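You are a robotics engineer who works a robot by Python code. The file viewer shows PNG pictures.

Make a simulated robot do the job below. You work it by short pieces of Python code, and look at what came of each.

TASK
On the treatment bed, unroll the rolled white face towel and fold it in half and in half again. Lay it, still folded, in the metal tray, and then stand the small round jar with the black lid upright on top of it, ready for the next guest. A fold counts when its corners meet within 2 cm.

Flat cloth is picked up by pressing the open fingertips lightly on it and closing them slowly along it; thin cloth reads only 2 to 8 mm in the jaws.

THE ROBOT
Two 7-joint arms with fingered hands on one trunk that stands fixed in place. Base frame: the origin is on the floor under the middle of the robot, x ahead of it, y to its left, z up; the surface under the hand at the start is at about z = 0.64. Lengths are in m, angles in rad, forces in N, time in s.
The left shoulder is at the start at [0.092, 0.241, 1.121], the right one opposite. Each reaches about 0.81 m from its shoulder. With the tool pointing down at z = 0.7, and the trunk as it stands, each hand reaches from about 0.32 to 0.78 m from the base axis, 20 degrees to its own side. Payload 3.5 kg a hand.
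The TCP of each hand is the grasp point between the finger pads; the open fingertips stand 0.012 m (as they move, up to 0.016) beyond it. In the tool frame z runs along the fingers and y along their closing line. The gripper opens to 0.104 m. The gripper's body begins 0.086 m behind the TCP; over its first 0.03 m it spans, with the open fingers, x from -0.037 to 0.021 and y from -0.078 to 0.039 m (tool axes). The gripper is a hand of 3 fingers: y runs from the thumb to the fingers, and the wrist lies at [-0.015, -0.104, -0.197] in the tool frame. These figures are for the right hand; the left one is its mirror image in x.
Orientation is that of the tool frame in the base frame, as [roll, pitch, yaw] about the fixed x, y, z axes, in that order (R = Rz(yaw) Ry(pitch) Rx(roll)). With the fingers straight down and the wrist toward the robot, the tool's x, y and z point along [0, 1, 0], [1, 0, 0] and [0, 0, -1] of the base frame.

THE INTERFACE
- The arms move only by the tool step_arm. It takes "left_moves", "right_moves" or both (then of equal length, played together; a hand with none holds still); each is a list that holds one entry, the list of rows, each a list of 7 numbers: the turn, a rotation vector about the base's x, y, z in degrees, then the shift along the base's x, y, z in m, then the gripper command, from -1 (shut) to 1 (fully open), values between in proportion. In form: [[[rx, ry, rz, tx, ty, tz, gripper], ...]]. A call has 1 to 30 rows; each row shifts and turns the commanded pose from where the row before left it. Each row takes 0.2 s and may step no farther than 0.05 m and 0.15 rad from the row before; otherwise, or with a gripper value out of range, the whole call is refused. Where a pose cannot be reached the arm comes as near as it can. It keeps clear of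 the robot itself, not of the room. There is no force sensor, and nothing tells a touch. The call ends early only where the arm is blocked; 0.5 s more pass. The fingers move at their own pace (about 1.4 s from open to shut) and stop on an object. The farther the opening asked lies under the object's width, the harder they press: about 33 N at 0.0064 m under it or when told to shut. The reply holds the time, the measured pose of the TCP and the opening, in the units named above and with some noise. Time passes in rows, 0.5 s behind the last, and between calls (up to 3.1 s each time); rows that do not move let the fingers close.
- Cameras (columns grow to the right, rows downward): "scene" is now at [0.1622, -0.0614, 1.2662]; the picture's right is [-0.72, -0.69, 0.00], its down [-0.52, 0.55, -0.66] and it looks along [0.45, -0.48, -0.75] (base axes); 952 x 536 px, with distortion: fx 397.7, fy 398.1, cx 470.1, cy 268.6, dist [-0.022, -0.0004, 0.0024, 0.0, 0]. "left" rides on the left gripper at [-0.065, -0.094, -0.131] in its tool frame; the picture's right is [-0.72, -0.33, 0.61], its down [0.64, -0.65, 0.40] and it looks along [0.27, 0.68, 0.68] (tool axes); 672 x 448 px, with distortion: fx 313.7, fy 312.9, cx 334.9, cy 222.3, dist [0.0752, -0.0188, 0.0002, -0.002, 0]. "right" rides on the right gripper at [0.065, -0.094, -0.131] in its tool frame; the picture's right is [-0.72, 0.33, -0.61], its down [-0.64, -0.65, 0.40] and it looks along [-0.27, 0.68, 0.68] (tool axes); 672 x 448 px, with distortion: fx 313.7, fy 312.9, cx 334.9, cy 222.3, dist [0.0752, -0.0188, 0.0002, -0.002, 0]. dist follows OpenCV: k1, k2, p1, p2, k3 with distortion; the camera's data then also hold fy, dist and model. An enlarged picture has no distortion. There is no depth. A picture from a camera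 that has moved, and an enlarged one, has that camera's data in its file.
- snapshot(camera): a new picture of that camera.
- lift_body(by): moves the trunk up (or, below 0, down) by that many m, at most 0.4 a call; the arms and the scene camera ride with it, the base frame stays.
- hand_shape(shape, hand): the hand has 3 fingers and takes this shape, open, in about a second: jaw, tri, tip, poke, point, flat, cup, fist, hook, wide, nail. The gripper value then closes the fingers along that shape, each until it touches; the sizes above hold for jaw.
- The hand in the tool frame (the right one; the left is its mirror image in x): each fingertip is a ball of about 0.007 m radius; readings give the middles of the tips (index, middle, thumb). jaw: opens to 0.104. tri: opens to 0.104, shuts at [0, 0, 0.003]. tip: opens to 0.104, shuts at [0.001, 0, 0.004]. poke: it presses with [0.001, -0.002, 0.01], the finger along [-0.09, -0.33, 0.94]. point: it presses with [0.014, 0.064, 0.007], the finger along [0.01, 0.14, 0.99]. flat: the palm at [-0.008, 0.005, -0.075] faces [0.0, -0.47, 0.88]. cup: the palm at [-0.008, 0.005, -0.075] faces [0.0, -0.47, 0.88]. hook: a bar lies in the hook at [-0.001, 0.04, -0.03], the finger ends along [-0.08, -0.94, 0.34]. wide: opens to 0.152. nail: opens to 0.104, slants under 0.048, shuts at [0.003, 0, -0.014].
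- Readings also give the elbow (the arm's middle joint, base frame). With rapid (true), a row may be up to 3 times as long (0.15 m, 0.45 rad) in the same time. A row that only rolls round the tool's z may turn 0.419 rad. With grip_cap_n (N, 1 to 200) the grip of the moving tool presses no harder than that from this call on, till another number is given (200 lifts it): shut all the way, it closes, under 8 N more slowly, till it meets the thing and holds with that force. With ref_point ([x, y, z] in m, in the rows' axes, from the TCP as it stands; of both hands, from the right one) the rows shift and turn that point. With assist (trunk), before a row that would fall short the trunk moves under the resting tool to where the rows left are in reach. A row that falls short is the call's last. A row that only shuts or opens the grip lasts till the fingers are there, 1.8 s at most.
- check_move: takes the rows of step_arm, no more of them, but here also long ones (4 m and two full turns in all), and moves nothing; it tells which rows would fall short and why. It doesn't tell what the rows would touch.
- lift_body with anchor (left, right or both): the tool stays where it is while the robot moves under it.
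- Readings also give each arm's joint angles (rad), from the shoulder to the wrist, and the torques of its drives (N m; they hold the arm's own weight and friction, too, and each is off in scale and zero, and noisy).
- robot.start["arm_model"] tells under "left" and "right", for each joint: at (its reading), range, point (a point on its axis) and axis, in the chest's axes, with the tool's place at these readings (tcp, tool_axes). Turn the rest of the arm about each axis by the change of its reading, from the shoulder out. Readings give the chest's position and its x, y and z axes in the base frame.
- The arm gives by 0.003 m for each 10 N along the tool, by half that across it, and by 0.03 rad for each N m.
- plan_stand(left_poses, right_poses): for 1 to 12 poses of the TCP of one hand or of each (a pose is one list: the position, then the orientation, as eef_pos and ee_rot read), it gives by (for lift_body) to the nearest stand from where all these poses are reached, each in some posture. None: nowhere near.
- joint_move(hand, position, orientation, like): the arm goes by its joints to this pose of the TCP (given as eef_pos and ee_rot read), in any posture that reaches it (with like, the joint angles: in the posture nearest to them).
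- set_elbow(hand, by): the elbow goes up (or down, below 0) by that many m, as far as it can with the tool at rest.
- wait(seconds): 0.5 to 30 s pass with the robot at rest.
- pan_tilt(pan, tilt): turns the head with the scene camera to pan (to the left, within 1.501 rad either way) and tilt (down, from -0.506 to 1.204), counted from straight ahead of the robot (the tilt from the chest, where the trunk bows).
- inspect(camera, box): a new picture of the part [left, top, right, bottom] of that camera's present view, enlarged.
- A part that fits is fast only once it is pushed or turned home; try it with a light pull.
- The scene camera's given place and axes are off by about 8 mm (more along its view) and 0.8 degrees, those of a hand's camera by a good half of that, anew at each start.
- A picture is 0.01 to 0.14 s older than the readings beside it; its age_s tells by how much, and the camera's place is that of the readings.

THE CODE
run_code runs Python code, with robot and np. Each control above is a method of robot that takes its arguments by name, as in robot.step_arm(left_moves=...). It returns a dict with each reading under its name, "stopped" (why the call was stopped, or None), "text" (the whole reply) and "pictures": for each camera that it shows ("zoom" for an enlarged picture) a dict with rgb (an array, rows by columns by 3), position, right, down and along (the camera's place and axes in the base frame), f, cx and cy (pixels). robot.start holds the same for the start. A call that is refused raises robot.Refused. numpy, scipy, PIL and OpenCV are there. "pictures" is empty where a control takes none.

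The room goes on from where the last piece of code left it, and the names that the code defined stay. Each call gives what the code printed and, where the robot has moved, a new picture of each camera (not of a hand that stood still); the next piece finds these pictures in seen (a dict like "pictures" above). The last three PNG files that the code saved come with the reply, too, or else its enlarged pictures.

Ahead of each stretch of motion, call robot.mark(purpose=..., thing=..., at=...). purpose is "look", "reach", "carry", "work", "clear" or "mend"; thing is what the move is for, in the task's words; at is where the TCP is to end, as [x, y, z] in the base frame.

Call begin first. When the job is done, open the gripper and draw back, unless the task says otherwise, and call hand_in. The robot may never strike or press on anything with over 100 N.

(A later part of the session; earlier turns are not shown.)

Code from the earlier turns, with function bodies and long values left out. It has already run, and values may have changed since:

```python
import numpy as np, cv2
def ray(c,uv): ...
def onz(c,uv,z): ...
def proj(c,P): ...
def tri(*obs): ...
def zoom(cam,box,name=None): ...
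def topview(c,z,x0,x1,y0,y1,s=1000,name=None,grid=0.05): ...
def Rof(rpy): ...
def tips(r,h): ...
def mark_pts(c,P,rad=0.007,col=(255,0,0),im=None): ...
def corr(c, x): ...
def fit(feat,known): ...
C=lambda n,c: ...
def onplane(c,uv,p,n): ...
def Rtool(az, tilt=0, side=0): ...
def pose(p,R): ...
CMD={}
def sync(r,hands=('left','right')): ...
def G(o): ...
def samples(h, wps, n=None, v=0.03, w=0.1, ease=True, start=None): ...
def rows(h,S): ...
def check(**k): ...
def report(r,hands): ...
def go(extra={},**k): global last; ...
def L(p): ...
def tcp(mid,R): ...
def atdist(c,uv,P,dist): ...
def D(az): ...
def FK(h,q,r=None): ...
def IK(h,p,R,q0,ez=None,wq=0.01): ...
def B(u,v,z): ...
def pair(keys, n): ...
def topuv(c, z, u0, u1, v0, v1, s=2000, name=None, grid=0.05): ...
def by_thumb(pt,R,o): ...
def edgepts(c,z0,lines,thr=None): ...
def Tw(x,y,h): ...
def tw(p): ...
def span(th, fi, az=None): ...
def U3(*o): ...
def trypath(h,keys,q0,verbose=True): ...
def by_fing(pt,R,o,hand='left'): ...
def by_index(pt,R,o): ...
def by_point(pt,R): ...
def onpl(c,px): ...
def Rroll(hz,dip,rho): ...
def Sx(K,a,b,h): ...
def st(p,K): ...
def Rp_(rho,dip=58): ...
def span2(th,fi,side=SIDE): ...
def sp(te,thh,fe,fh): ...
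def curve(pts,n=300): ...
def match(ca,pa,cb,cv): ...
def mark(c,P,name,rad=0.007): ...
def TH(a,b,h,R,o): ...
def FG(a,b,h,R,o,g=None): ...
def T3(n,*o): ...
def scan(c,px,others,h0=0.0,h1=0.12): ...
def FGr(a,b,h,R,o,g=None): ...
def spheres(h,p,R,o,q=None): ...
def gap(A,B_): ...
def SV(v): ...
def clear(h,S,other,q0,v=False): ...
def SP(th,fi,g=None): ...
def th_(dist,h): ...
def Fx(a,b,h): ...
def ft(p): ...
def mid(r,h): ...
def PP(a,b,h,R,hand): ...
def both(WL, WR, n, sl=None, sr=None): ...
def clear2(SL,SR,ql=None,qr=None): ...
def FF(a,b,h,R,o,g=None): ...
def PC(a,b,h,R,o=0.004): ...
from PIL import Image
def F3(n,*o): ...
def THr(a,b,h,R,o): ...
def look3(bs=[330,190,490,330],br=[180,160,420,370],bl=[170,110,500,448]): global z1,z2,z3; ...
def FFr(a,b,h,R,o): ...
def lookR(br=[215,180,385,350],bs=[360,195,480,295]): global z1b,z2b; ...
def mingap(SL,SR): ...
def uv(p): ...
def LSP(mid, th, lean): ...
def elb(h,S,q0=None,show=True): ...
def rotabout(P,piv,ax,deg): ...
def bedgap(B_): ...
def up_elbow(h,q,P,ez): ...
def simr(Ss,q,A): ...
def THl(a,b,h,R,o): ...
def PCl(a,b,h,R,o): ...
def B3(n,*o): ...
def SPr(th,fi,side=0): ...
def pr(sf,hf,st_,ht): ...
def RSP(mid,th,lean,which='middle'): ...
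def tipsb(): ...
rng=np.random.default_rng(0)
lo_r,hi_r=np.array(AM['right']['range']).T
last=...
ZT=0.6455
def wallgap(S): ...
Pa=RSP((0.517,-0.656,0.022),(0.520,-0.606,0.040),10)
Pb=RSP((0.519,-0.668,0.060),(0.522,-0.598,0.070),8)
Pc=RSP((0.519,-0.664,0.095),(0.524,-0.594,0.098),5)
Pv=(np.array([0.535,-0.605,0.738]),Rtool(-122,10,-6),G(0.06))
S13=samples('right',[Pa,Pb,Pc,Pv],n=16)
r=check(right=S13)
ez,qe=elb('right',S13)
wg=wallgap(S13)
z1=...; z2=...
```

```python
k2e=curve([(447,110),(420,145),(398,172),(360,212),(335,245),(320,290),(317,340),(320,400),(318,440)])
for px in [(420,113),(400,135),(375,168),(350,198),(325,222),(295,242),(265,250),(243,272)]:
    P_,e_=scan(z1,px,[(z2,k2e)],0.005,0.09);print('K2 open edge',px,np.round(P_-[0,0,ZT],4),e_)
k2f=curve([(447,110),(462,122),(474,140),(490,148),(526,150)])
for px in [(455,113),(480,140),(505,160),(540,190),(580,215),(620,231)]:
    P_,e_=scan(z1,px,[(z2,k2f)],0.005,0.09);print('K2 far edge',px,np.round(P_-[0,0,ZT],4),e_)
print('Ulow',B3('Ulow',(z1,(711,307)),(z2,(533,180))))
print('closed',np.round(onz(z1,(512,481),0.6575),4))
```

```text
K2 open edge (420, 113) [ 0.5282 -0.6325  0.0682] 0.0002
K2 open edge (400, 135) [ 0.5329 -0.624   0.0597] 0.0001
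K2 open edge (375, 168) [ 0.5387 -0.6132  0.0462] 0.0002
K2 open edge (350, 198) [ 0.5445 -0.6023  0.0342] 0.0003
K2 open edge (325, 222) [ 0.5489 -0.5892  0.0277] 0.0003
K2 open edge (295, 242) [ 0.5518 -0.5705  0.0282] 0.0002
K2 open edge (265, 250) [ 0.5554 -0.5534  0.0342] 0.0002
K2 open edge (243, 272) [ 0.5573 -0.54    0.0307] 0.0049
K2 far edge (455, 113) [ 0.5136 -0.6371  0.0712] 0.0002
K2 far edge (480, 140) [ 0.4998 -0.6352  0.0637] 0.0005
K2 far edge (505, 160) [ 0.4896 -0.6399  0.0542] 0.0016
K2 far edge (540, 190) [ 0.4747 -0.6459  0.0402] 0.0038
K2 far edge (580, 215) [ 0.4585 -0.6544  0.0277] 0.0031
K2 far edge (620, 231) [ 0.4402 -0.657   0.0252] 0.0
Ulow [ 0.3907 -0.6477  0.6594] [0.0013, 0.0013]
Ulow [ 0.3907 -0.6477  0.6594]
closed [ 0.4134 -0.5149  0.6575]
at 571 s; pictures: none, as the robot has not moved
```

```python
def FR(x,y,h,R,o): return (by_fing(np.array([x,y,ZT+h]),R,o,'right'),R,G(o))
Rs=Rtool(-114,3,-4)
S14=samples('right',[FR(0.519,-0.596,0.080,Rtool(-118,6,-5),0.034),FR(0.517,-0.592,0.058,Rs,0.024)],n=7)
S14+=samples('right',[FR(0.518,-0.630,0.043,Rs,0.024)],n=8,start=S14[-1])
r=check(right=S14);ez,qe=elb('right',S14);wg=wallgap(S14)
if 'every row' in r['text'] and ez>0.8 and wg>0.004:
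    robot.mark(purpose='mend',thing='white face towel',at=[float(x) for x in FR(0.519,-0.65,0.033,Rs,0.024)[0]])
    go(right=S14);tipsb()
    z1=C('scene',zoom('scene',[430,225,570,340],'s.png'))
    z2=C('right',zoom('right',[200,170,440,400],'r.png'))
```

```text
every row is in reach
right fingertips at the last pose, as now bent (base frame): [[0.519, -0.65, 0.689], [0.503, -0.644, 0.691], [0.544, -0.58, 0.687]]
right elbow min z 0.927 end [ 0.299 -0.474  0.927] wrist min z 0.884 q [ 1.3   0.97 -1.01  1.02  0.64 -1.77  1.92] err 0.0000
tray gap 0.054
right pos [ 0.5297 -0.6139  0.6922] err mm [1.5 0.2 0.4] rot err [0.2 0.1 0. ] open 0.0258 
   q [1.255, 0.941, -0.915, 1.004, 0.576, -1.789, 1.885] tau [11.21, 6.25, 4.29, 1.5, -0.63, -0.13, 0.05] elbow [0.3019, -0.4715, 0.9217]
t 574.4 stopped None chest [0.1129, -0.0009, 1.0278] []
[[ 0.527  -0.6346  0.0431]
 [ 0.512  -0.6266  0.045 ]
 [ 0.5377 -0.5951  0.0424]]
at 574 s; pictures: scene, right, s.png, r.png
```

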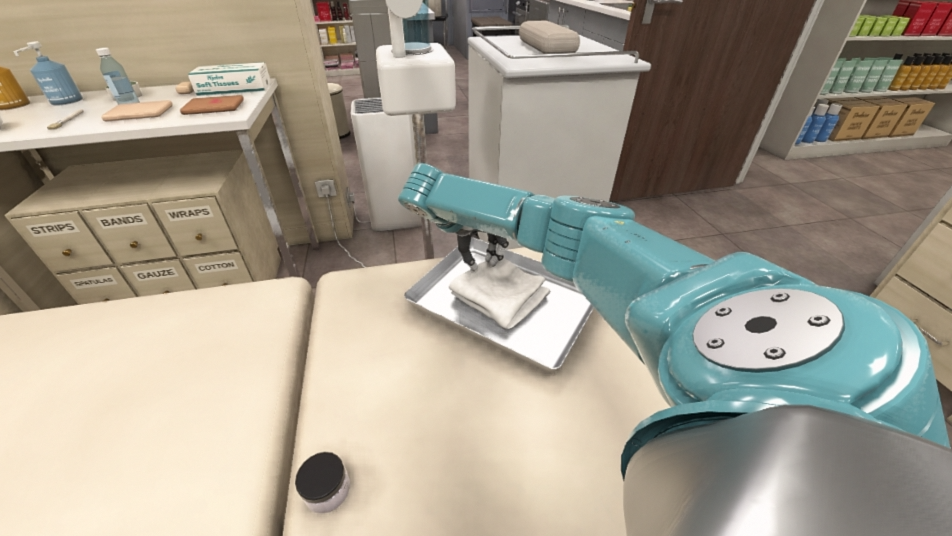

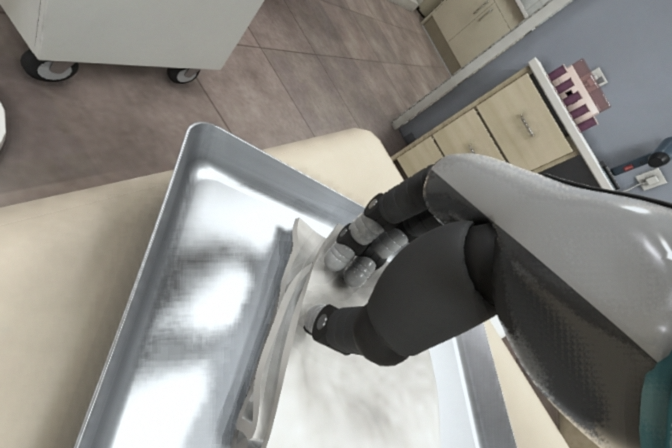

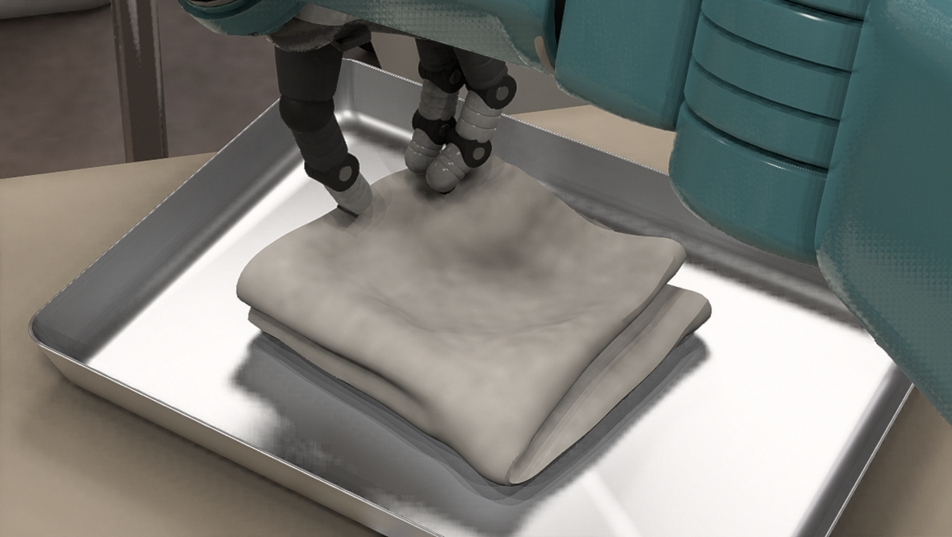

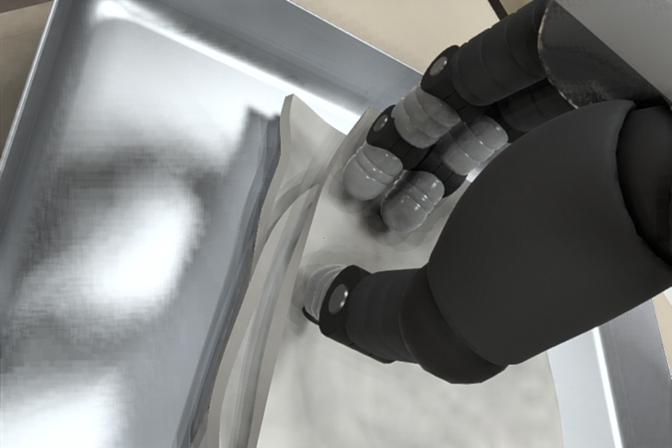

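```python
S15=samples('right',[FR(0.518,-0.648,0.031,Rtool(-116,0,-4),0.020)],n=6)
r=check(right=S15);ez,qe=elb('right',S15);wg=wallgap(S15)
if 'every row' in r['text'] and ez>0.8 and wg>0.004:
    go(right=S15);tipsb()
    z1=C('scene',zoom('scene',[440,235,560,330],'s.png'))
    z2=C('right',zoom('right',[240,190,400,330],'r.png'))
```

```text
every row is in reach
right fingertips at the last pose, as now bent (base frame): [[0.525, -0.654, 0.676], [0.51, -0.647, 0.679], [0.537, -0.616, 0.678]]
right elbow min z 0.920 end [ 0.305 -0.469  0.921] wrist min z 0.879 q [ 1.27  0.92 -0.9   0.86  0.6  -1.7   1.83] err 0.0000
tray gap 0.031
right pos [ 0.5275 -0.634   0.6811] err mm [-0.3  0.4  0.3] rot err [-0.1  0.1  0.1] open 0.0159 
   q [1.274, 0.918, -0.894, 0.85, 0.588, -1.702, 1.824] tau [12.12, 6.1, 3.65, 1.35, -0.58, -0.08, 0.01] elbow [0.3068, -0.4641, 0.9227]
t 576.1 stopped None chest [0.1128, -0.0009, 1.0278] []
[[ 0.5268 -0.6495  0.0316]
 [ 0.5112 -0.6409  0.0324]
 [ 0.5324 -0.622   0.0336]]
at 576 s; pictures: scene, right, s.png, r.png
```

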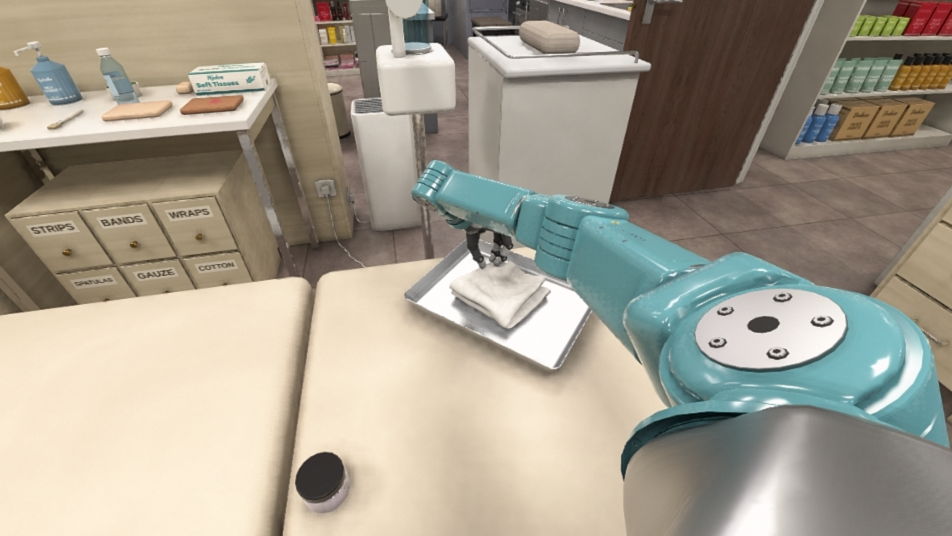

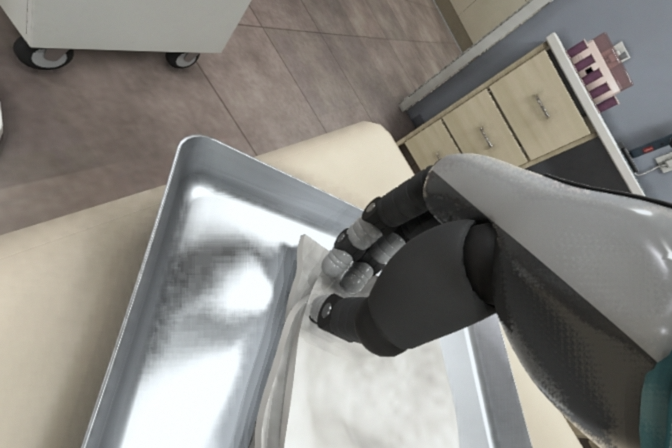

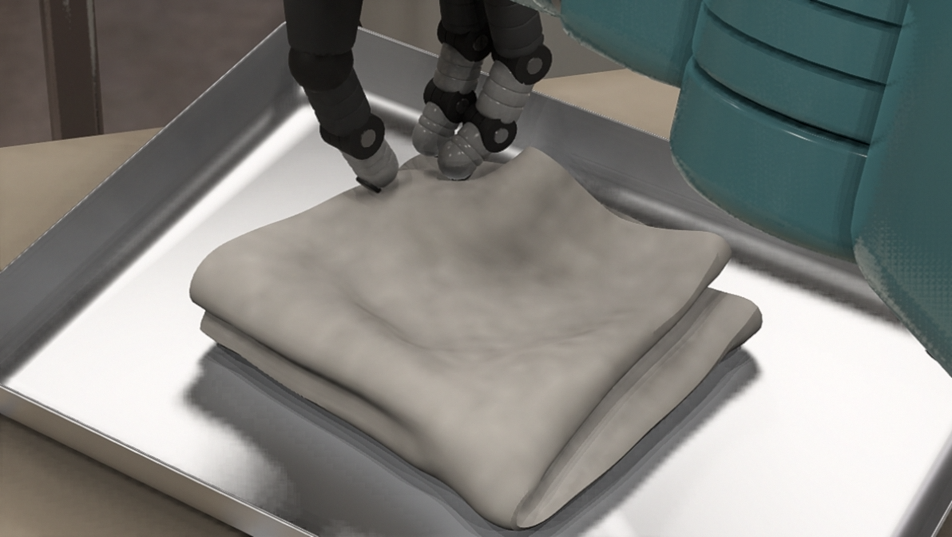

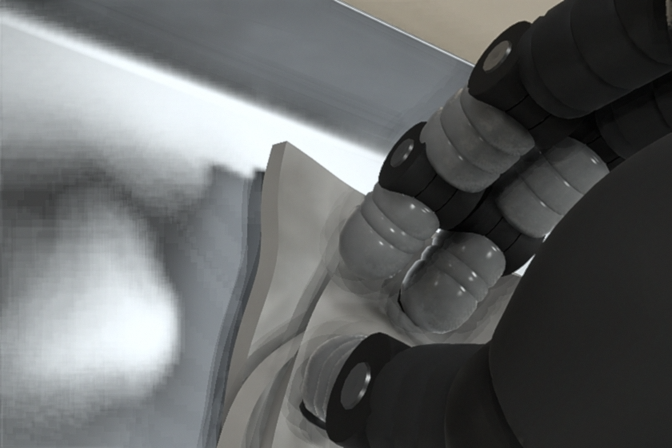

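```python
for nm,px,hs in [('K3 tip',(283,143),(0.008,0.014)),('K2 edge',(332,272),(0.02,0.026)),('K2 edge2',(298,350),(0.02,0.026)),('K4 edge',(295,338),(0.010,0.016)),('K4 edge2',(240,385),(0.010,0.016))]:
    print(nm,[np.round(onz(z2,px,ZT+hh)[:2],4) for hh in hs])
print('arch peak',[np.round(onz(z1,(530,149),ZT+hh)[:2],4) for hh in (0.03,0.04,0.05)])
print('Uflap',np.round(onz(z1,(730,248),0.672),4),'Ulow',np.round(onz(z1,(762,317),0.659),4))
print('loop top',np.round(onz(z1,(192,288),0.668),4),'low',np.round(onz(z1,(202,324),0.650),4))
z2b=C('right',zoom('right',[290,225,370,305],'r.png'))
z1b=C('scene',zoom('scene',[478,240,528,278],'s.png'))
```

```text
K3 tip [array([ 0.5325, -0.6772]), array([ 0.5367, -0.6736])]
K2 edge [array([ 0.5278, -0.6468]), array([ 0.5325, -0.6441])]
K2 edge2 [array([ 0.535 , -0.6305]), array([ 0.5395, -0.6285])]
K4 edge [array([ 0.5285, -0.6359]), array([ 0.5329, -0.6339])]
K4 edge2 [array([ 0.5403, -0.6251]), array([ 0.5442, -0.6235])]
arch peak [array([ 0.4946, -0.6665]), array([ 0.4889, -0.6549]), array([ 0.4832, -0.6433])]
Uflap [ 0.4099 -0.6595  0.672 ] Ulow [ 0.3899 -0.6464  0.659 ]
loop top [ 0.5591 -0.5413  0.668 ] low [ 0.5572 -0.5438  0.65  ]
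at 576 s; pictures: r.png, s.png
```

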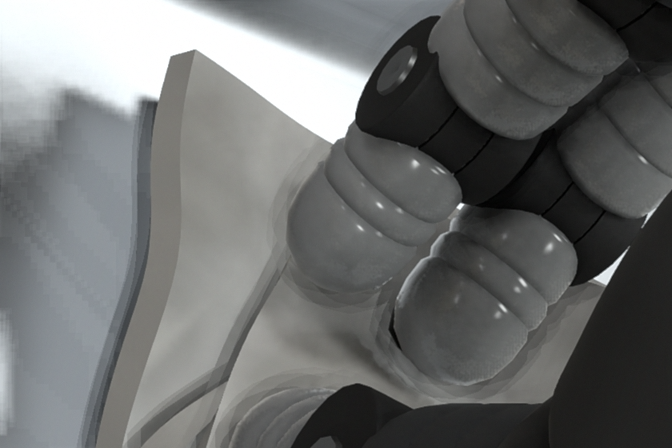

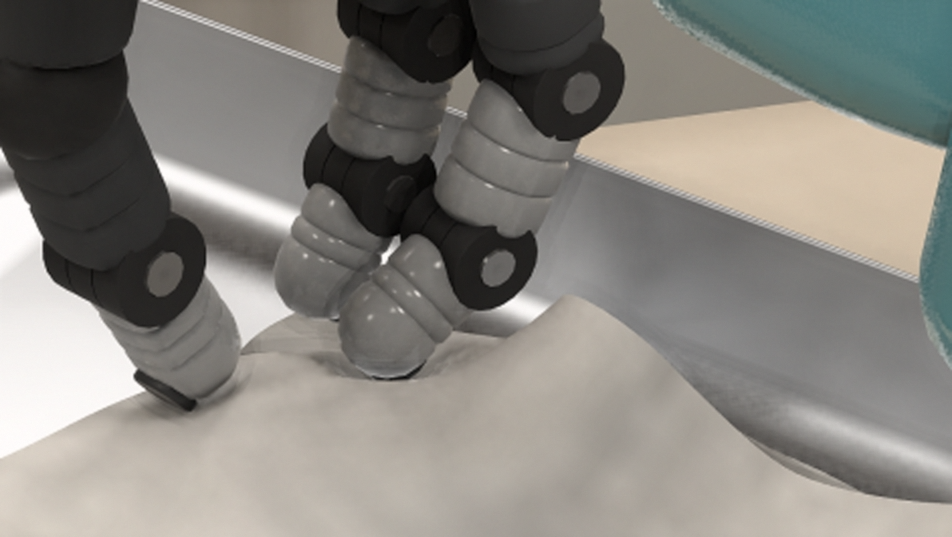

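```python
ok=False
for p_,R_ in [((0.535,-0.632,0.735),Rtool(-122,8,-6)),((0.532,-0.625,0.735),Rtool(-122,8,-4)),((0.53,-0.615,0.735),Rtool(-122,8,-4))]:
    Pv=(np.array(p_),R_,G(0.05))
    S16=samples('right',[FR(0.519,-0.648,0.065,Rtool(-117,2,-4),0.024),Pv],n=9)
    r=check(right=S16);ez,qe=elb('right',S16)
    if 'every row' in r['text'] and qe[3]>0.35: ok=True;break
if ok:
    robot.mark(purpose='clear',thing='white face towel',at=[float(x) for x in Pv[0]])
    go(right=S16);tipsb()
    z1=C('scene',zoom('scene',[440,235,560,330],'s.png'))
    z2=C('right',zoom('right',[210,230,370,360],'r.png'))
```

```text
every row is in reach
right fingertips at the last pose, as now bent (base frame): [[0.532, -0.647, 0.733], [0.518, -0.638, 0.734], [0.542, -0.621, 0.731]]
right elbow min z 0.922 end [ 0.342 -0.445  0.942] wrist min z 0.882 q [ 1.46  0.82 -0.97  0.7   0.46 -1.87  1.82] err 0.0000
right pos [ 0.5341 -0.6322  0.7348] err mm [-0.9 -0.2 -0.2] rot err [-0.1  0.   0.2] open 0.0483 
   q [1.452, 0.81, -0.96, 0.693, 0.442, -1.864, 1.806] tau [12.67, 4.65, 3.51, 1.79, -0.54, -0.28, 0.08] elbow [0.3448, -0.4438, 0.9411]
t 578.3 stopped None chest [0.1128, -0.0008, 1.0278] []
[[ 0.5224 -0.6628  0.0892]
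 [ 0.5067 -0.6537  0.0911]
 [ 0.5501 -0.6044  0.0811]]
at 578 s; pictures: scene, right, s.png, r.png
```

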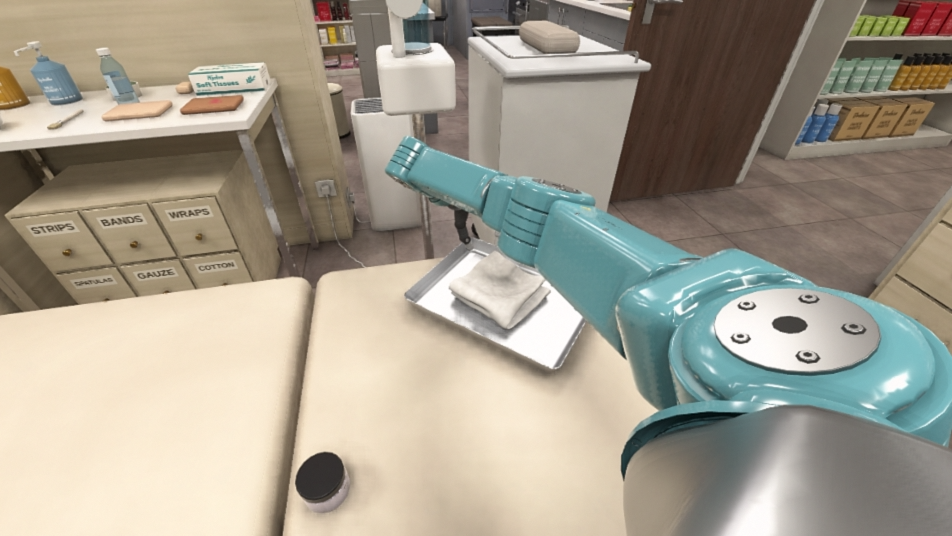

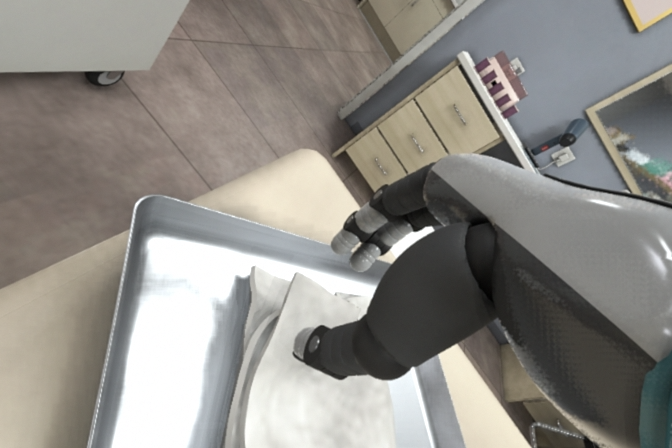

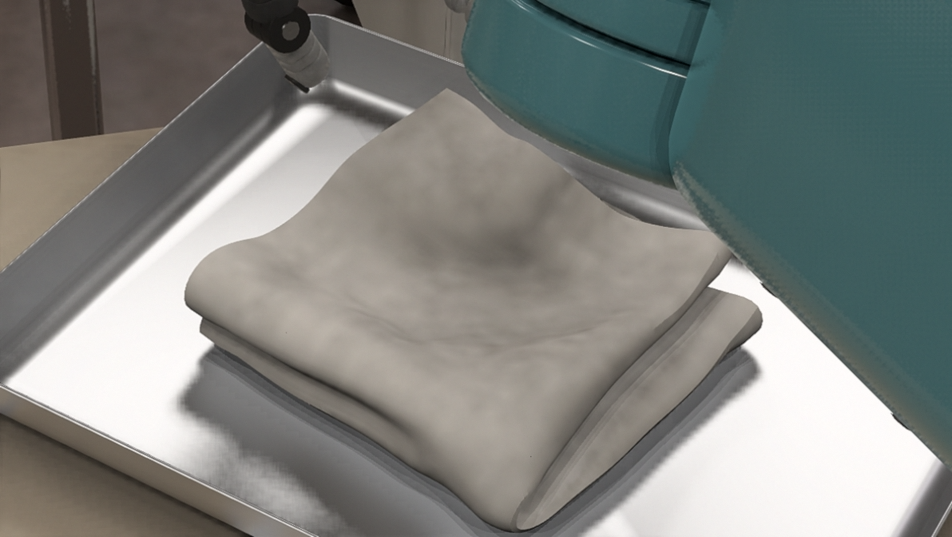

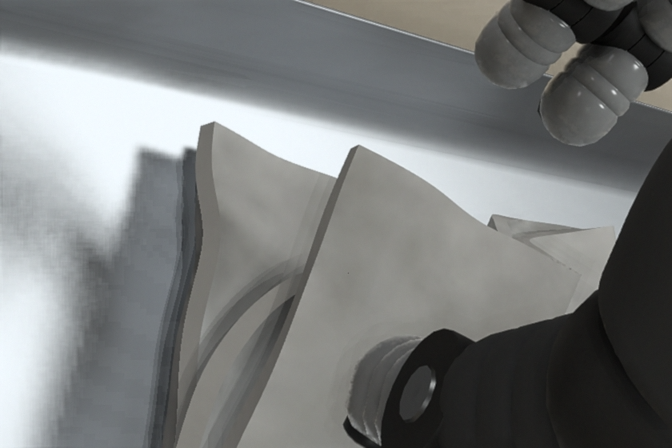

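```python
B3('K2',(z1,(447,89)),(z2,(358,146)))
from scipy.optimize import minimize
CAMP=np.array([0.065,-0.094,-0.131]);CR=np.array([-0.72,0.33,-0.61]);CD=np.array([-0.64,-0.65,0.40]);CA=np.array([-0.27,0.68,0.68])
def viewinfo(q,tgt,nrm):
    p,R,pts=FK('right',q);c=p+R@CAMP;d=tgt-c;dt=R.T@d
    u=335+313*(dt@CR)/max(dt@CA,1e-3);v=222+313*(dt@CD)/max(dt@CA,1e-3)
    B_=spheres('right',p,R,0.03,q);low=(B_[:,2]-B_[:,3])
    near=np.hypot(B_[:,0]-0.49,B_[:,1]+0.60)<0.12
    clr=min((low-0.69).min(),(low[near]-0.735).min() if near.any() else 1)
    el=np.degrees(np.arctan2(-d[2],-(d[:2]@nrm)))
    return el,u,v,dt@CA,clr,np.linalg.norm(d),c,p,R,pts
def bestview(tgt,nrm,q0,wj=1.5):
    def cost(q):
        el,u,v,w,clr,dist,c,p,R,pts=viewinfo(q,tgt,nrm)
        pen=max(0,60-u)+max(0,u-(300 if v>150 else 560))+max(0,50-v)+max(0,v-400)
        return el+0.3*pen+3000*max(0,-clr)+2000*max(0,0.05-w)+100*max(0,dist-0.28)+wj*np.sum((q-q0)**2)+1000*max(0,0.80-pts[3][2])
    b=[(l+0.08,h-0.08) for l,h in zip(lo_r,hi_r)];b[3]=(0.4,2.4)
    best=None
    for i in range(6):
        s=minimize(cost,np.clip(q0+rng.normal(0,0.35,7)*(i>0),[x[0] for x in b],[x[1] for x in b]),bounds=b,method='SLSQP',options=dict(maxiter=150))
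        if best is None or s.fun<best.fun: best=s
    el,u,v,w,clr,dist,c,p,R,pts=viewinfo(best.x,tgt,nrm)
    print('el %.0f px %.0f %.0f clr %.3f dist %.2f'%(el,u,v,clr,dist),'cam',np.round(c,3),'tcp',np.round(p,3),'z',np.round(R[:,2],2),'y',np.round(R[:,1],2),'q',np.round(best.x,2));return best.x
qn=np.array(last['right_joint angles']);tg=np.array([0.505,-0.645,0.678])
qv1=bestview(tg,np.array([0.98,-0.19]),qn)
qv2=bestview(tg,np.array([-0.19,-0.98]),qn,0.7)
qv3=bestview(tg,np.array([-0.19,-0.98]),np.array([1.2,1.7,-1.3,1.0,2.0,-0.9,-0.8]),0.7)
```

```text
K2 [ 0.526  -0.6571  0.6958] [0.0004, 0.0004]
el -180 px 167 375 clr -0.036 dist 0.29 cam [ 0.555 -0.362  0.678] tcp [ 0.598 -0.524  0.723] z [-0.31 -0.94 -0.16] y [ 0.95 -0.32  0.03] q [ 1.43  0.74 -1.71  1.27  0.03 -1.75  0.68]
el 43 px 270 396 clr 0.000 dist 0.28 cam [ 0.395 -0.826  0.861] tcp [ 0.411 -0.729  0.718] z [ 0.72  0.3  -0.63] y [-0.65 -0.04 -0.76] q [ 1.12  0.95  1.09  0.56 -0.15 -1.83  1.62]
el 33 px 540 49 clr 0.000 dist 0.28 cam [ 0.315 -0.803  0.802] tcp [ 0.461 -0.845  0.718] z [ 0.39 -0.78 -0.49] y [ 0.46  0.63 -0.63] q [ 1.41  1.37 -1.68  0.54  2.6  -0.66 -2.78]
at 578 s; pictures: none, as the robot has not moved
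```

```python
_vi=viewinfo
def viewinfo(q,tgt,nrm):
    o=list(_vi(q,tgt,nrm));d=tgt-o[6];o[0]=np.degrees(np.arctan2(max(-d[2],0.03),-(d[:2]@nrm)));return o
qv1=bestview(tg,np.array([0.98,-0.19]),qn,3)
qv1b=bestview(tg,np.array([0.98,-0.19]),qn,10)
qv2=bestview(tg,np.array([0.62,-0.78]),qn,3)
```

```text
el 18 px 200 395 clr 0.000 dist 0.24 cam [ 0.659 -0.466  0.716] tcp [ 0.581 -0.616  0.758] z [-0.55 -0.71 -0.44] y [ 0.44 -0.69  0.58] q [ 1.39  0.54 -1.31  0.54 -0.16 -1.73  1.17]
el 18 px 200 376 clr 0.000 dist 0.24 cam [ 0.659 -0.468  0.716] tcp [ 0.568 -0.609  0.76 ] z [-0.56 -0.7  -0.44] y [ 0.34 -0.68  0.65] q [ 1.36  0.52 -1.22  0.55 -0.26 -1.82  1.25]
el 66 px 225 399 clr 0.000 dist 0.22 cam [ 0.571 -0.706  0.881] tcp [ 0.46  -0.693  0.749] z [ 0.02  0.13 -0.99] y [-0.8  -0.59 -0.09] q [ 1.33  0.92 -0.34  0.61  0.23 -1.93  1.77]
at 578 s; pictures: none, as the robot has not moved
```

```python
p_,R_,_=FK('right',qv1b);Pv2=(p_+np.array([0,0,0.008]),R_,G(0.06))
S17=samples('right',[Pv2],w=0.11)
r=check(right=S17);ez,qe=elb('right',S17);wg=wallgap(S17);print(len(S17),min((lambda B_:(B_[:,2]-B_[:,3]).min())(spheres('right',a,b,0.06)) for a,b,c in S17))
if 'every row' in r['text'] and ez>0.8 and wg>0.008:
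    robot.mark(purpose='look',thing='white face towel',at=[float(x) for x in Pv2[0]])
    go(right=S17)
    cr_=C('right',robot.snapshot(camera='right')['pictures']['right']);px=proj(cr_,tg)[0];print(px)
    z2=C('right',zoom('right',[int(px[0]-90),int(min(px[1]-60,328)),int(px[0]+90),int(min(px[1]+60,448))],'r.png'))
```

```text
every row is in reach
right fingertips at the last pose, as now bent (base frame): [[0.582, -0.634, 0.784], [0.569, -0.631, 0.794], [0.556, -0.588, 0.745]]
right elbow min z 0.907 end [ 0.377 -0.379  0.907] wrist min z 0.796 q [ 1.44  0.57 -1.5   0.61  0.   -1.86  1.31] err 0.0000
tray gap 0.065
13 0.7000063835538813
right pos [ 0.5682 -0.6079  0.7694] err mm [-0.   0.9  0.9] rot err [-0.1 -0.1  0.3] open 0.0588 
   q [1.457, 0.565, -1.55, 0.606, 0.04, -1.854, 1.33] tau [14.39, 2.89, 2.66, -0.44, -0.89, -0.41, 0.03] elbow [0.3754, -0.3813, 0.9081]
t 581.2 stopped None chest [0.1127, -0.001, 1.0279] []
[184.149  391.7739]
at 581 s; pictures: scene, right, r.png
```

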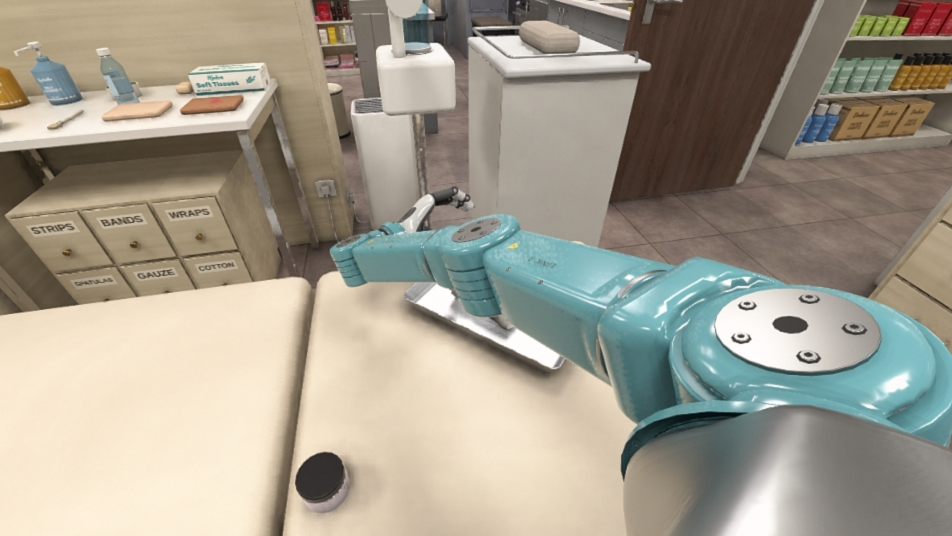

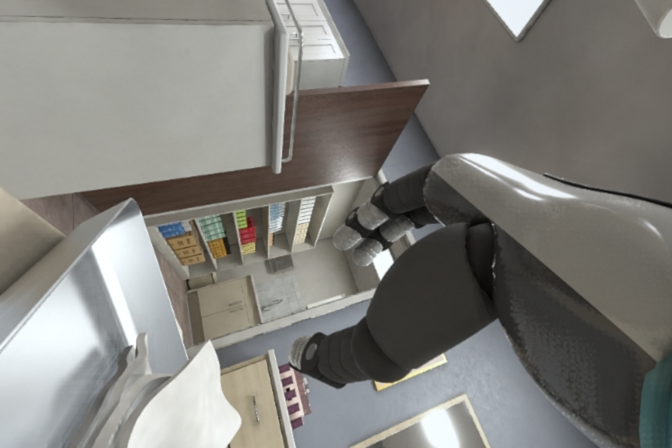

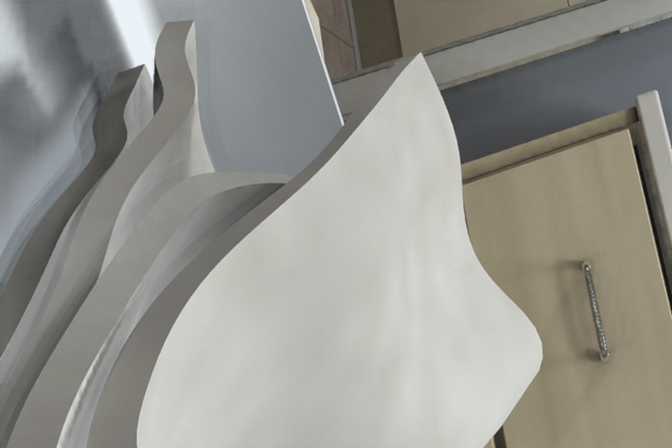

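```python
Rn=Rof(last['right_ee_rot']);pn=np.array(last['right_eef_pos'])
def camat(p,R):
    c=dict(cr_);Q=R@Rn.T
    c['position']=p+Q@(np.array(cr_['position'])-pn)
    for k in ('right','down','along'): c[k]=Q@np.array(cr_[k])
    return c
c578=camat(np.array([0.5341,-0.6322,0.7348]),Rtool(-122,8,-6))
B3('K3',(z2,(178,22)),(c578,(253,267)))
B3('K2',(z2,(421,53)),(c578,(296,273)),(z1,(447,89)))
for hh in (0.002,0.004): print('K1',np.round(onz(z2,(133,68),ZT+hh),4))
k4c=curve([(228,420),(233,392),(240,367),(250,345),(263,327),(277,316),(290,312),(305,312)])
for px in [(40,380),(80,310),(120,250),(160,205),(200,181),(245,178),(285,181)]:
    o_,d_=ray(z2,px);ts=np.arange(0.12,0.32,0.0005);Pp=o_+np.outer(ts,d_);qq=proj(c578,Pp);dd=np.linalg.norm(qq[:,None]-k4c[None],axis=2).min(1);i=np.argmin(dd)
    print('K4 edge',px,np.round(Pp[i]-[0,0,ZT],4),qq[i].round(),round(dd[i],1))
Image.fromarray(np.rot90(zoom('right',[100,310,260,448])['rgb'],1)).save('r.png')
```

```text
K3 [ 0.535  -0.6739  0.6591] [0.0006, 0.0006]
K2 [ 0.5262 -0.6574  0.6964] [0.0006, 0.0003, 0.0004]
K1 [ 0.5242 -0.6816  0.6475]
K1 [ 0.5279 -0.6759  0.6495]
K4 edge (40, 380) [ 0.4986 -0.644  -0.0114] [273. 319.] 0.1
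K4 edge (80, 310) [ 0.5171 -0.6346  0.0013] [264. 326.] 0.1
K4 edge (120, 250) [ 0.5483 -0.6064  0.0202] [240. 366.] 0.1
K4 edge (160, 205) [ 0.5438 -0.618   0.0215] [248. 345.] 1.5
K4 edge (200, 181) [ 0.5476 -0.6152  0.0277] [249. 348.] 0.1
K4 edge (245, 178) [ 0.5353 -0.6287  0.0285] [266. 324.] 0.2
K4 edge (285, 181) [ 0.5286 -0.6336  0.0319] [277. 316.] 0.0
at 581 s; pictures: r.png
```

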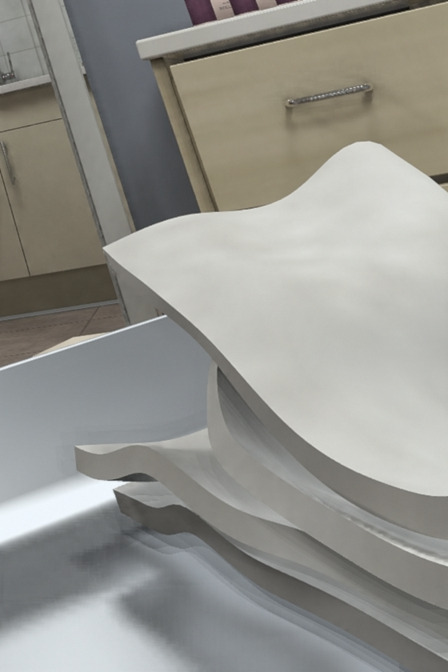

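```python
ZT=0.6455
c0_=np.array([0.475,-0.594]);c1_=np.array([0.462,-0.587]);o_=0.056
def TW(c,hd,h): 
    R=Rtool(hd,0,0);return (np.array([c[0],c[1],ZT+h])-0.0035*R[:,2],R,G(o_))
Wap=[(np.array([0.52,-0.59,0.775]),Rtool(-40,15,-10),G(o_)),TW(c0_+[0.005,0.003],20,0.095),TW(c0_,50,0.060),TW(c0_,50,0.0182)]
Sap=samples('right',Wap,w=0.115)
Wtw=[TW(c0_*(1-min(1,3*t))+c1_*min(1,3*t),50-169*t,0.0182) for t in np.linspace(0,1,9)[1:]]
Stw=samples('right',Wtw,n=30,start=Sap[-1])
print(len(Sap));m1,q1=elb('right',Sap);m2,q2=elb('right',Stw,q1);wallgap(Sap+Stw)
r=check(right=Sap);r=robot.check_move(right_moves=[rows('right',[(Sap+Stw)[i] for i in np.round(np.linspace(0,len(Sap)+len(Stw)-1,30)).astype(int)])]);print(r['text'][:200])
print([round((lambda B_:(B_[:,2]-B_[:,3]).min()-ZT)(spheres('right',a,b,o_)),3) for a,b,c in Sap])
```

```text
32
right elbow min z 0.911 end [ 0.213 -0.529  0.974] wrist min z 0.798 q [ 1.33  1.35 -1.49  0.87  2.5  -1.14 -1.71] err 0.0000
right elbow min z 0.966 end [ 0.24  -0.519  0.966] wrist min z 0.864 q [ 1.38  1.25 -1.43  1.47  0.98 -1.67  2.37] err 0.0000
tray gap 0.050
every row is in reach
right fingertips at the last pose, as now bent (base frame): [[0.494, -0.562, 0.663], [0.507, -0.572, 0.663], [0.451, -0.622, 0.664]]
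every row is in reach
right fingertips at the last pose, as now bent (base frame): [[0.45, -0.621, 0.663], [0.435, -0.614, 0.663], [0.48, -0.554, 0.664]]
[np.float64(0.056), np.float64(0.061), np.float64(0.068), np.float64(0.077), np.float64(0.089), np.float64(0.1), np.float64(0.102), np.float64(0.104), np.float64(0.106), np.float64(0.107), np.float64(0.109), np.float64(0.11), np.float64(0.111), np.float64(0.111), np.float64(0.111), np.float64(0.11), np.float64(0.108), np.float64(0.106), np.float64(0.103), np.float64(0.1), np.float64(0.096), np.float64(0.092), np.float64(0.087), np.float64(0.083), np.float64(0.077), np.float64(0.07), np.float64(0.062), np.float64(0.053), np.float64(0.039), np.float64(0.025), np.float64(0.015), np.float64(0.011)]
at 581 s; pictures: scene
```

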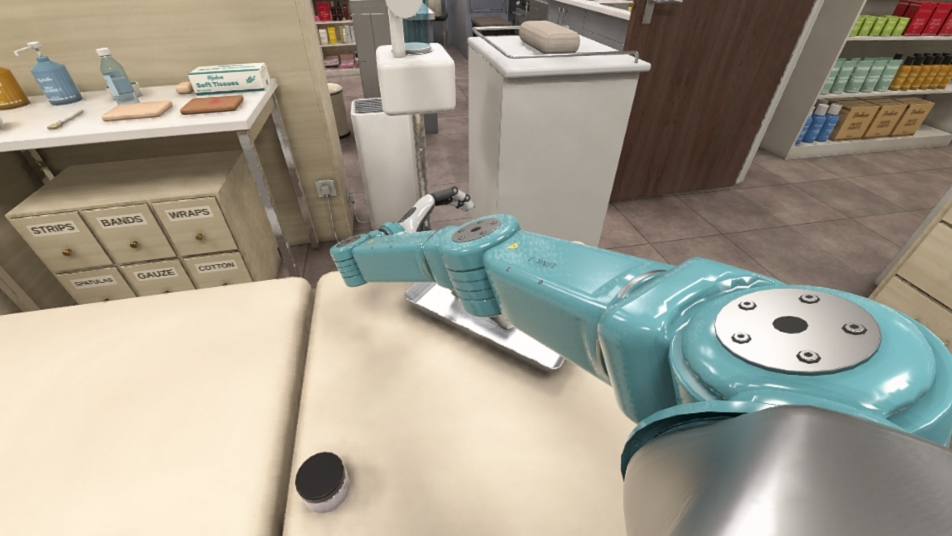

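```python
off=np.array([-0.001,0.006])
def TWt(t,h=0.0182):
    a=np.radians(-169*t);Q=np.array([[np.cos(a),-np.sin(a)],[np.sin(a),np.cos(a)]]);k=min(1,4*t)
    return TW(c0_*(1-k)+c1_*k+Q@off,42-169*t,h)
Wap=[(np.array([0.52,-0.59,0.770]),Rtool(-38,15,-10),G(o_)),TW(c0_+[0.005,0.008],18,0.090),TWt(0,0.055),TWt(0)]
Sap=samples('right',Wap,w=0.125)
Stw=samples('right',[TWt(t) for t in np.linspace(0,0.47,5)[1:]],n=15,start=Sap[-1])
r=check(right=Sap+Stw);ez,_=elb('right',Sap+Stw)
if 'every row' in r['text'] and ez>0.8:
    robot.mark(purpose='mend',thing='white face towel',at=[float(x) for x in TWt(1)[0]])
    go(right=Sap);tipsb()
    if not last['stopped']:
        go(right=Stw);tipsb()
    z1=C('scene',zoom('scene',[430,235,570,340],'s.png'))
```

```text
every row is in reach
right fingertips at the last pose, as now bent (base frame): [[0.5, -0.602, 0.663], [0.491, -0.616, 0.663], [0.439, -0.562, 0.664]]
right elbow min z 0.912 end [ 0.141 -0.544  1.016] wrist min z 0.798 q [ 1.3   1.63 -1.56  1.77  0.71 -0.68  1.35] err 0.0000
right pos [ 0.4751 -0.5874  0.6683] err mm [1.1 0.6 1.1] rot err [ 0.2 -0.2  0. ] open 0.057 
   q [1.248, 1.424, -1.417, 1.026, 2.494, -0.983, -1.564] tau [5.91, 8.31, 4.22, -0.6, 0.23, 0.04, 0.02] elbow [0.1952, -0.5351, 0.9842]
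t 587.3 stopped None chest [0.1126, -0.0007, 1.028] []
[[ 0.4977 -0.5599  0.0186]
 [ 0.5088 -0.5717  0.0191]
 [ 0.4471 -0.6125  0.0194]]
right pos [ 0.4677 -0.5843  0.668 ] err mm [-0.   0.6  0.8] rot err [ 0.  -0.1  0.4] open 0.0561 
   q [1.093, 1.634, -1.358, 1.77, 0.71, -0.668, 1.363] tau [4.75, 8.09, 4.98, -0.49, -0.2, -0.03, 0.01] elbow [0.1408, -0.5412, 1.0202]
t 590.8 stopped None chest [0.1126, -0.0007, 1.0279] []
[[ 0.499  -0.6013  0.0181]
 [ 0.4895 -0.6144  0.0186]
 [ 0.4389 -0.563   0.0198]]
at 591 s; pictures: scene, right, s.png
```

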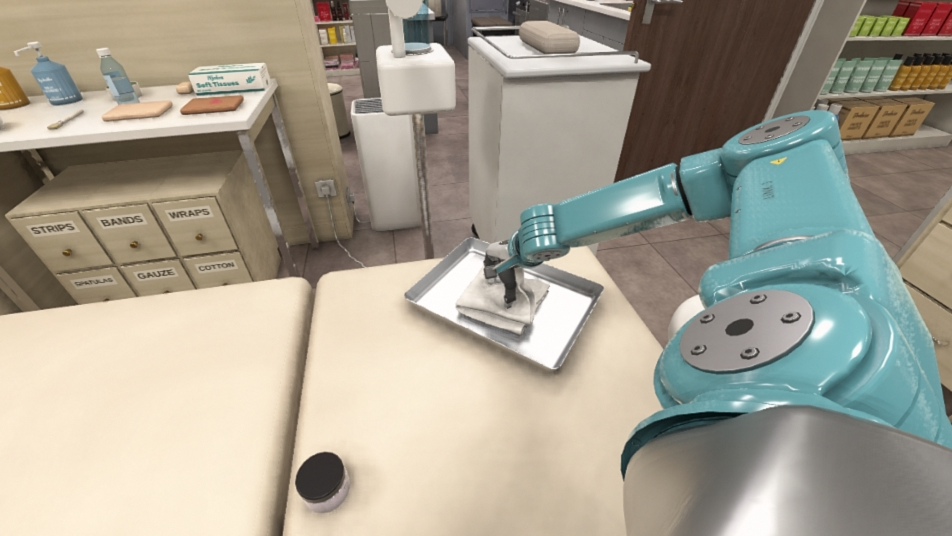

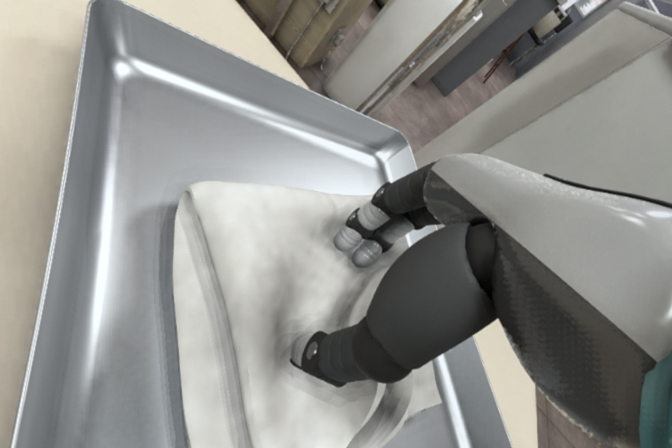

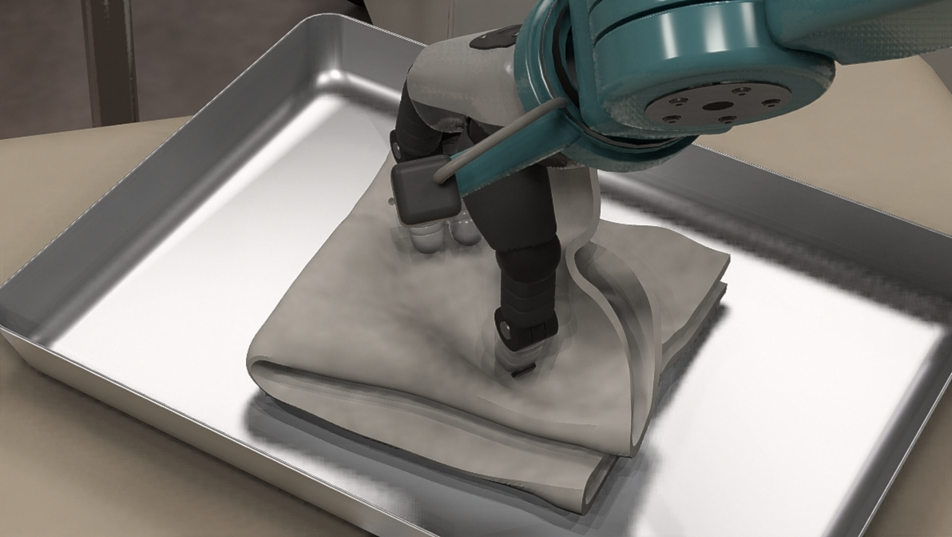

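```python
Stw2=samples('right',[TWt(t) for t in np.linspace(0.47,1,5)[1:]],n=16)
r=check(right=Stw2);ez,_=elb('right',Stw2)
if 'every row' in r['text'] and ez>0.8:
    go(right=Stw2);tipsb()
    z1=C('scene',zoom('scene',[450,245,590,350],'s.png'))
```

```text
every row is in reach
right fingertips at the last pose, as now bent (base frame): [[0.448, -0.624, 0.663], [0.435, -0.614, 0.663], [0.486, -0.564, 0.664]]
right elbow min z 0.947 end [ 0.248 -0.511  0.947] wrist min z 0.864 q [ 1.24  1.19 -1.21  1.35  0.95 -1.76  2.39] err 0.0000
right pos [ 0.4652 -0.5918  0.6674] err mm [1.1 0.9 0.2] rot err [-0.2  0.   0.2] open 0.0435 
   q [1.281, 1.185, -1.265, 1.344, 0.965, -1.745, 2.393] tau [7.94, 6.3, 4.62, 0.63, -0.17, -0.22, 0.07] elbow [0.251, -0.5115, 0.951]
t 594.7 stopped None chest [0.111, 0.0005, 1.0292] []
[[ 0.4524 -0.6193  0.0176]
 [ 0.4393 -0.6084  0.0189]
 [ 0.4813 -0.5689  0.0185]]
at 595 s; pictures: scene, right, s.png
```

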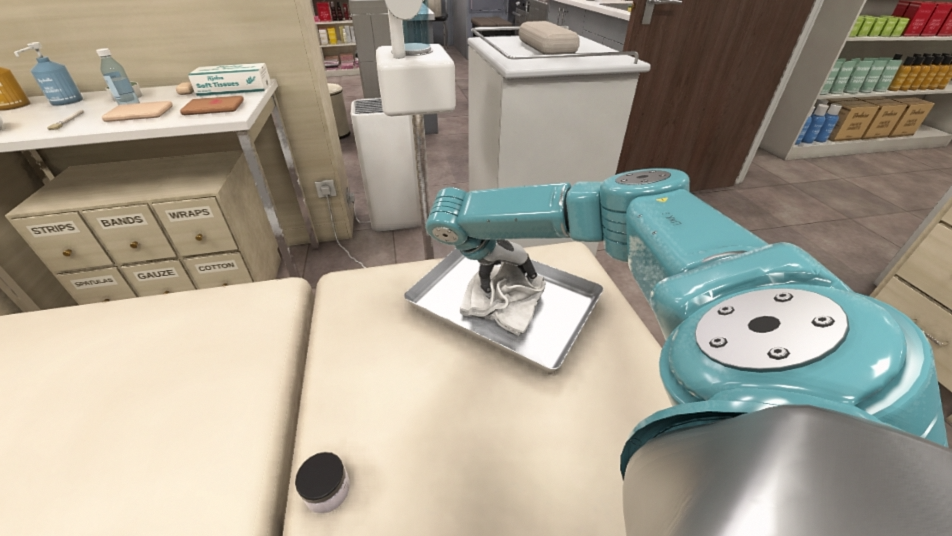

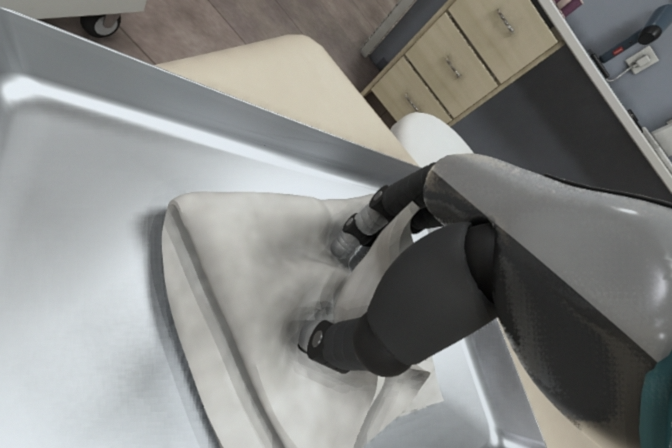

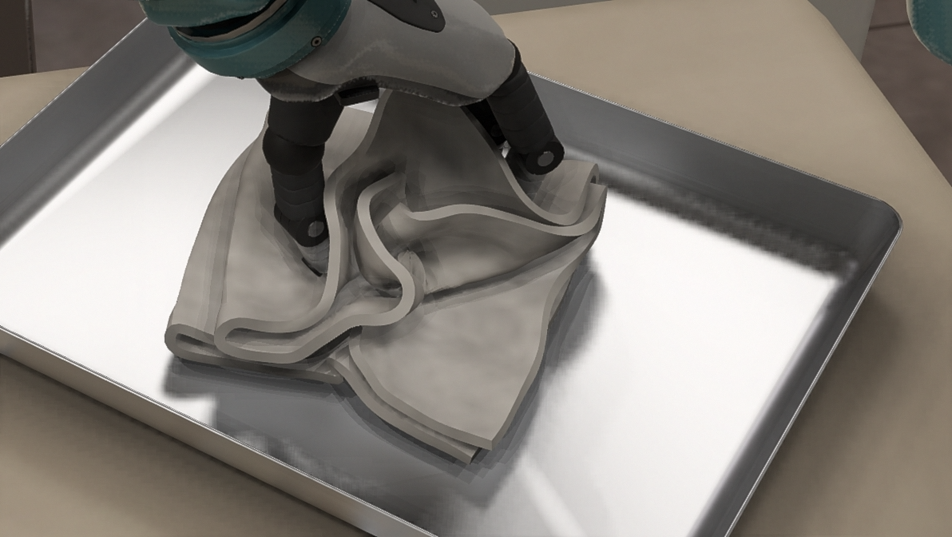

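```python
z1b=C('scene',zoom('scene',[485,268,545,325],'s.png'))
z2=C('right',zoom('right',[320,330,470,448],'r.png'))
```

```text
at 595 s; pictures: s.png, r.png
```

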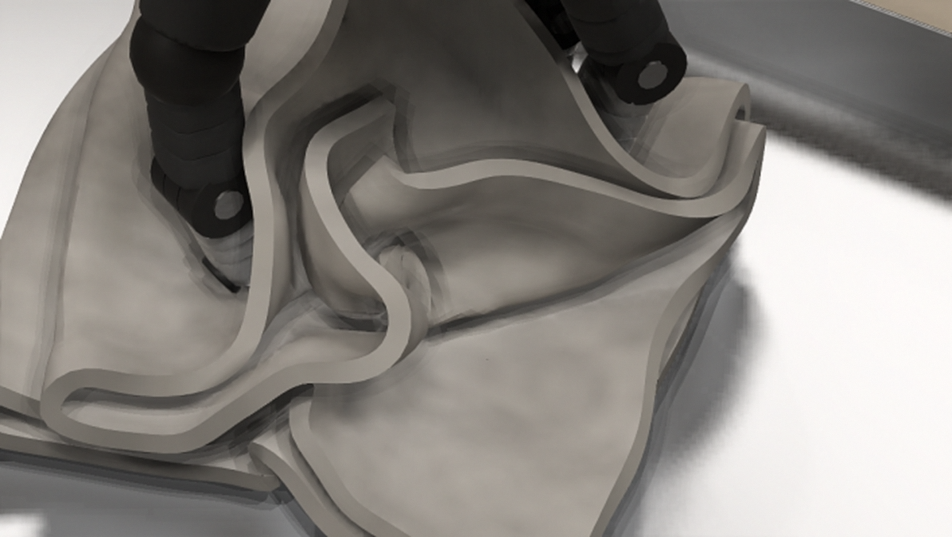

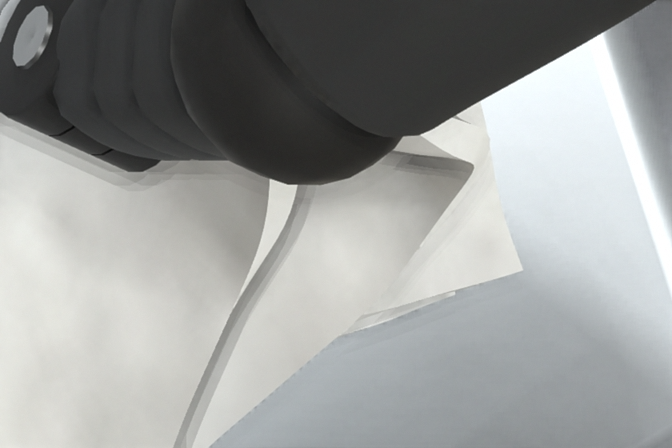

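```python
p_,R_,g_=CMD['right']
S18=samples('right',[(p_+np.array([0,0,0.001]),R_,G(0.061))],n=4)
S18+=samples('right',[(p_+np.array([0,0,0.045]),R_,G(0.066)),(np.array([0.475,-0.575,0.765]),Rtool(-112,4,0),G(0.06))],n=9,start=S18[-1])
r=check(right=S18);ez,_=elb('right',S18)
if 'every row' in r['text'] and ez>0.8:
    robot.mark(purpose='clear',thing='white face towel',at=[float(x) for x in S18[-1][0]])
    go(right=S18);tipsb()
    z1=C('scene',zoom('scene',[450,245,590,350],'s.png'))
    z1b=C('scene',zoom('scene',[480,272,550,340],'s2.png'))
```

```text
every row is in reach
right fingertips at the last pose, as now bent (base frame): [[0.47, -0.604, 0.763], [0.455, -0.597, 0.764], [0.485, -0.549, 0.76]]
right elbow min z 0.951 end [ 0.234 -0.522  0.984] wrist min z 0.865 q [ 1.44  1.29 -1.24  1.63  0.88 -1.94  2.2 ] err 0.0000
right pos [ 0.4749 -0.5741  0.7655] err mm [-0.1  0.9  0.5] rot err [-0.   0.3  0.2] open 0.0608 
   q [1.478, 1.292, -1.281, 1.635, 0.895, -1.936, 2.206] tau [9.25, 3.91, 5.81, 0.41, -0.57, -0.41, -0.02] elbow [0.2355, -0.5202, 0.987]
t 598.3 stopped None chest [0.112, -0.0002, 1.028] []
[[ 0.4664 -0.6111  0.1188]
 [ 0.4501 -0.6056  0.119 ]
 [ 0.4891 -0.5382  0.114 ]]
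at 598 s; pictures: scene, right, s.png, s2.png
```

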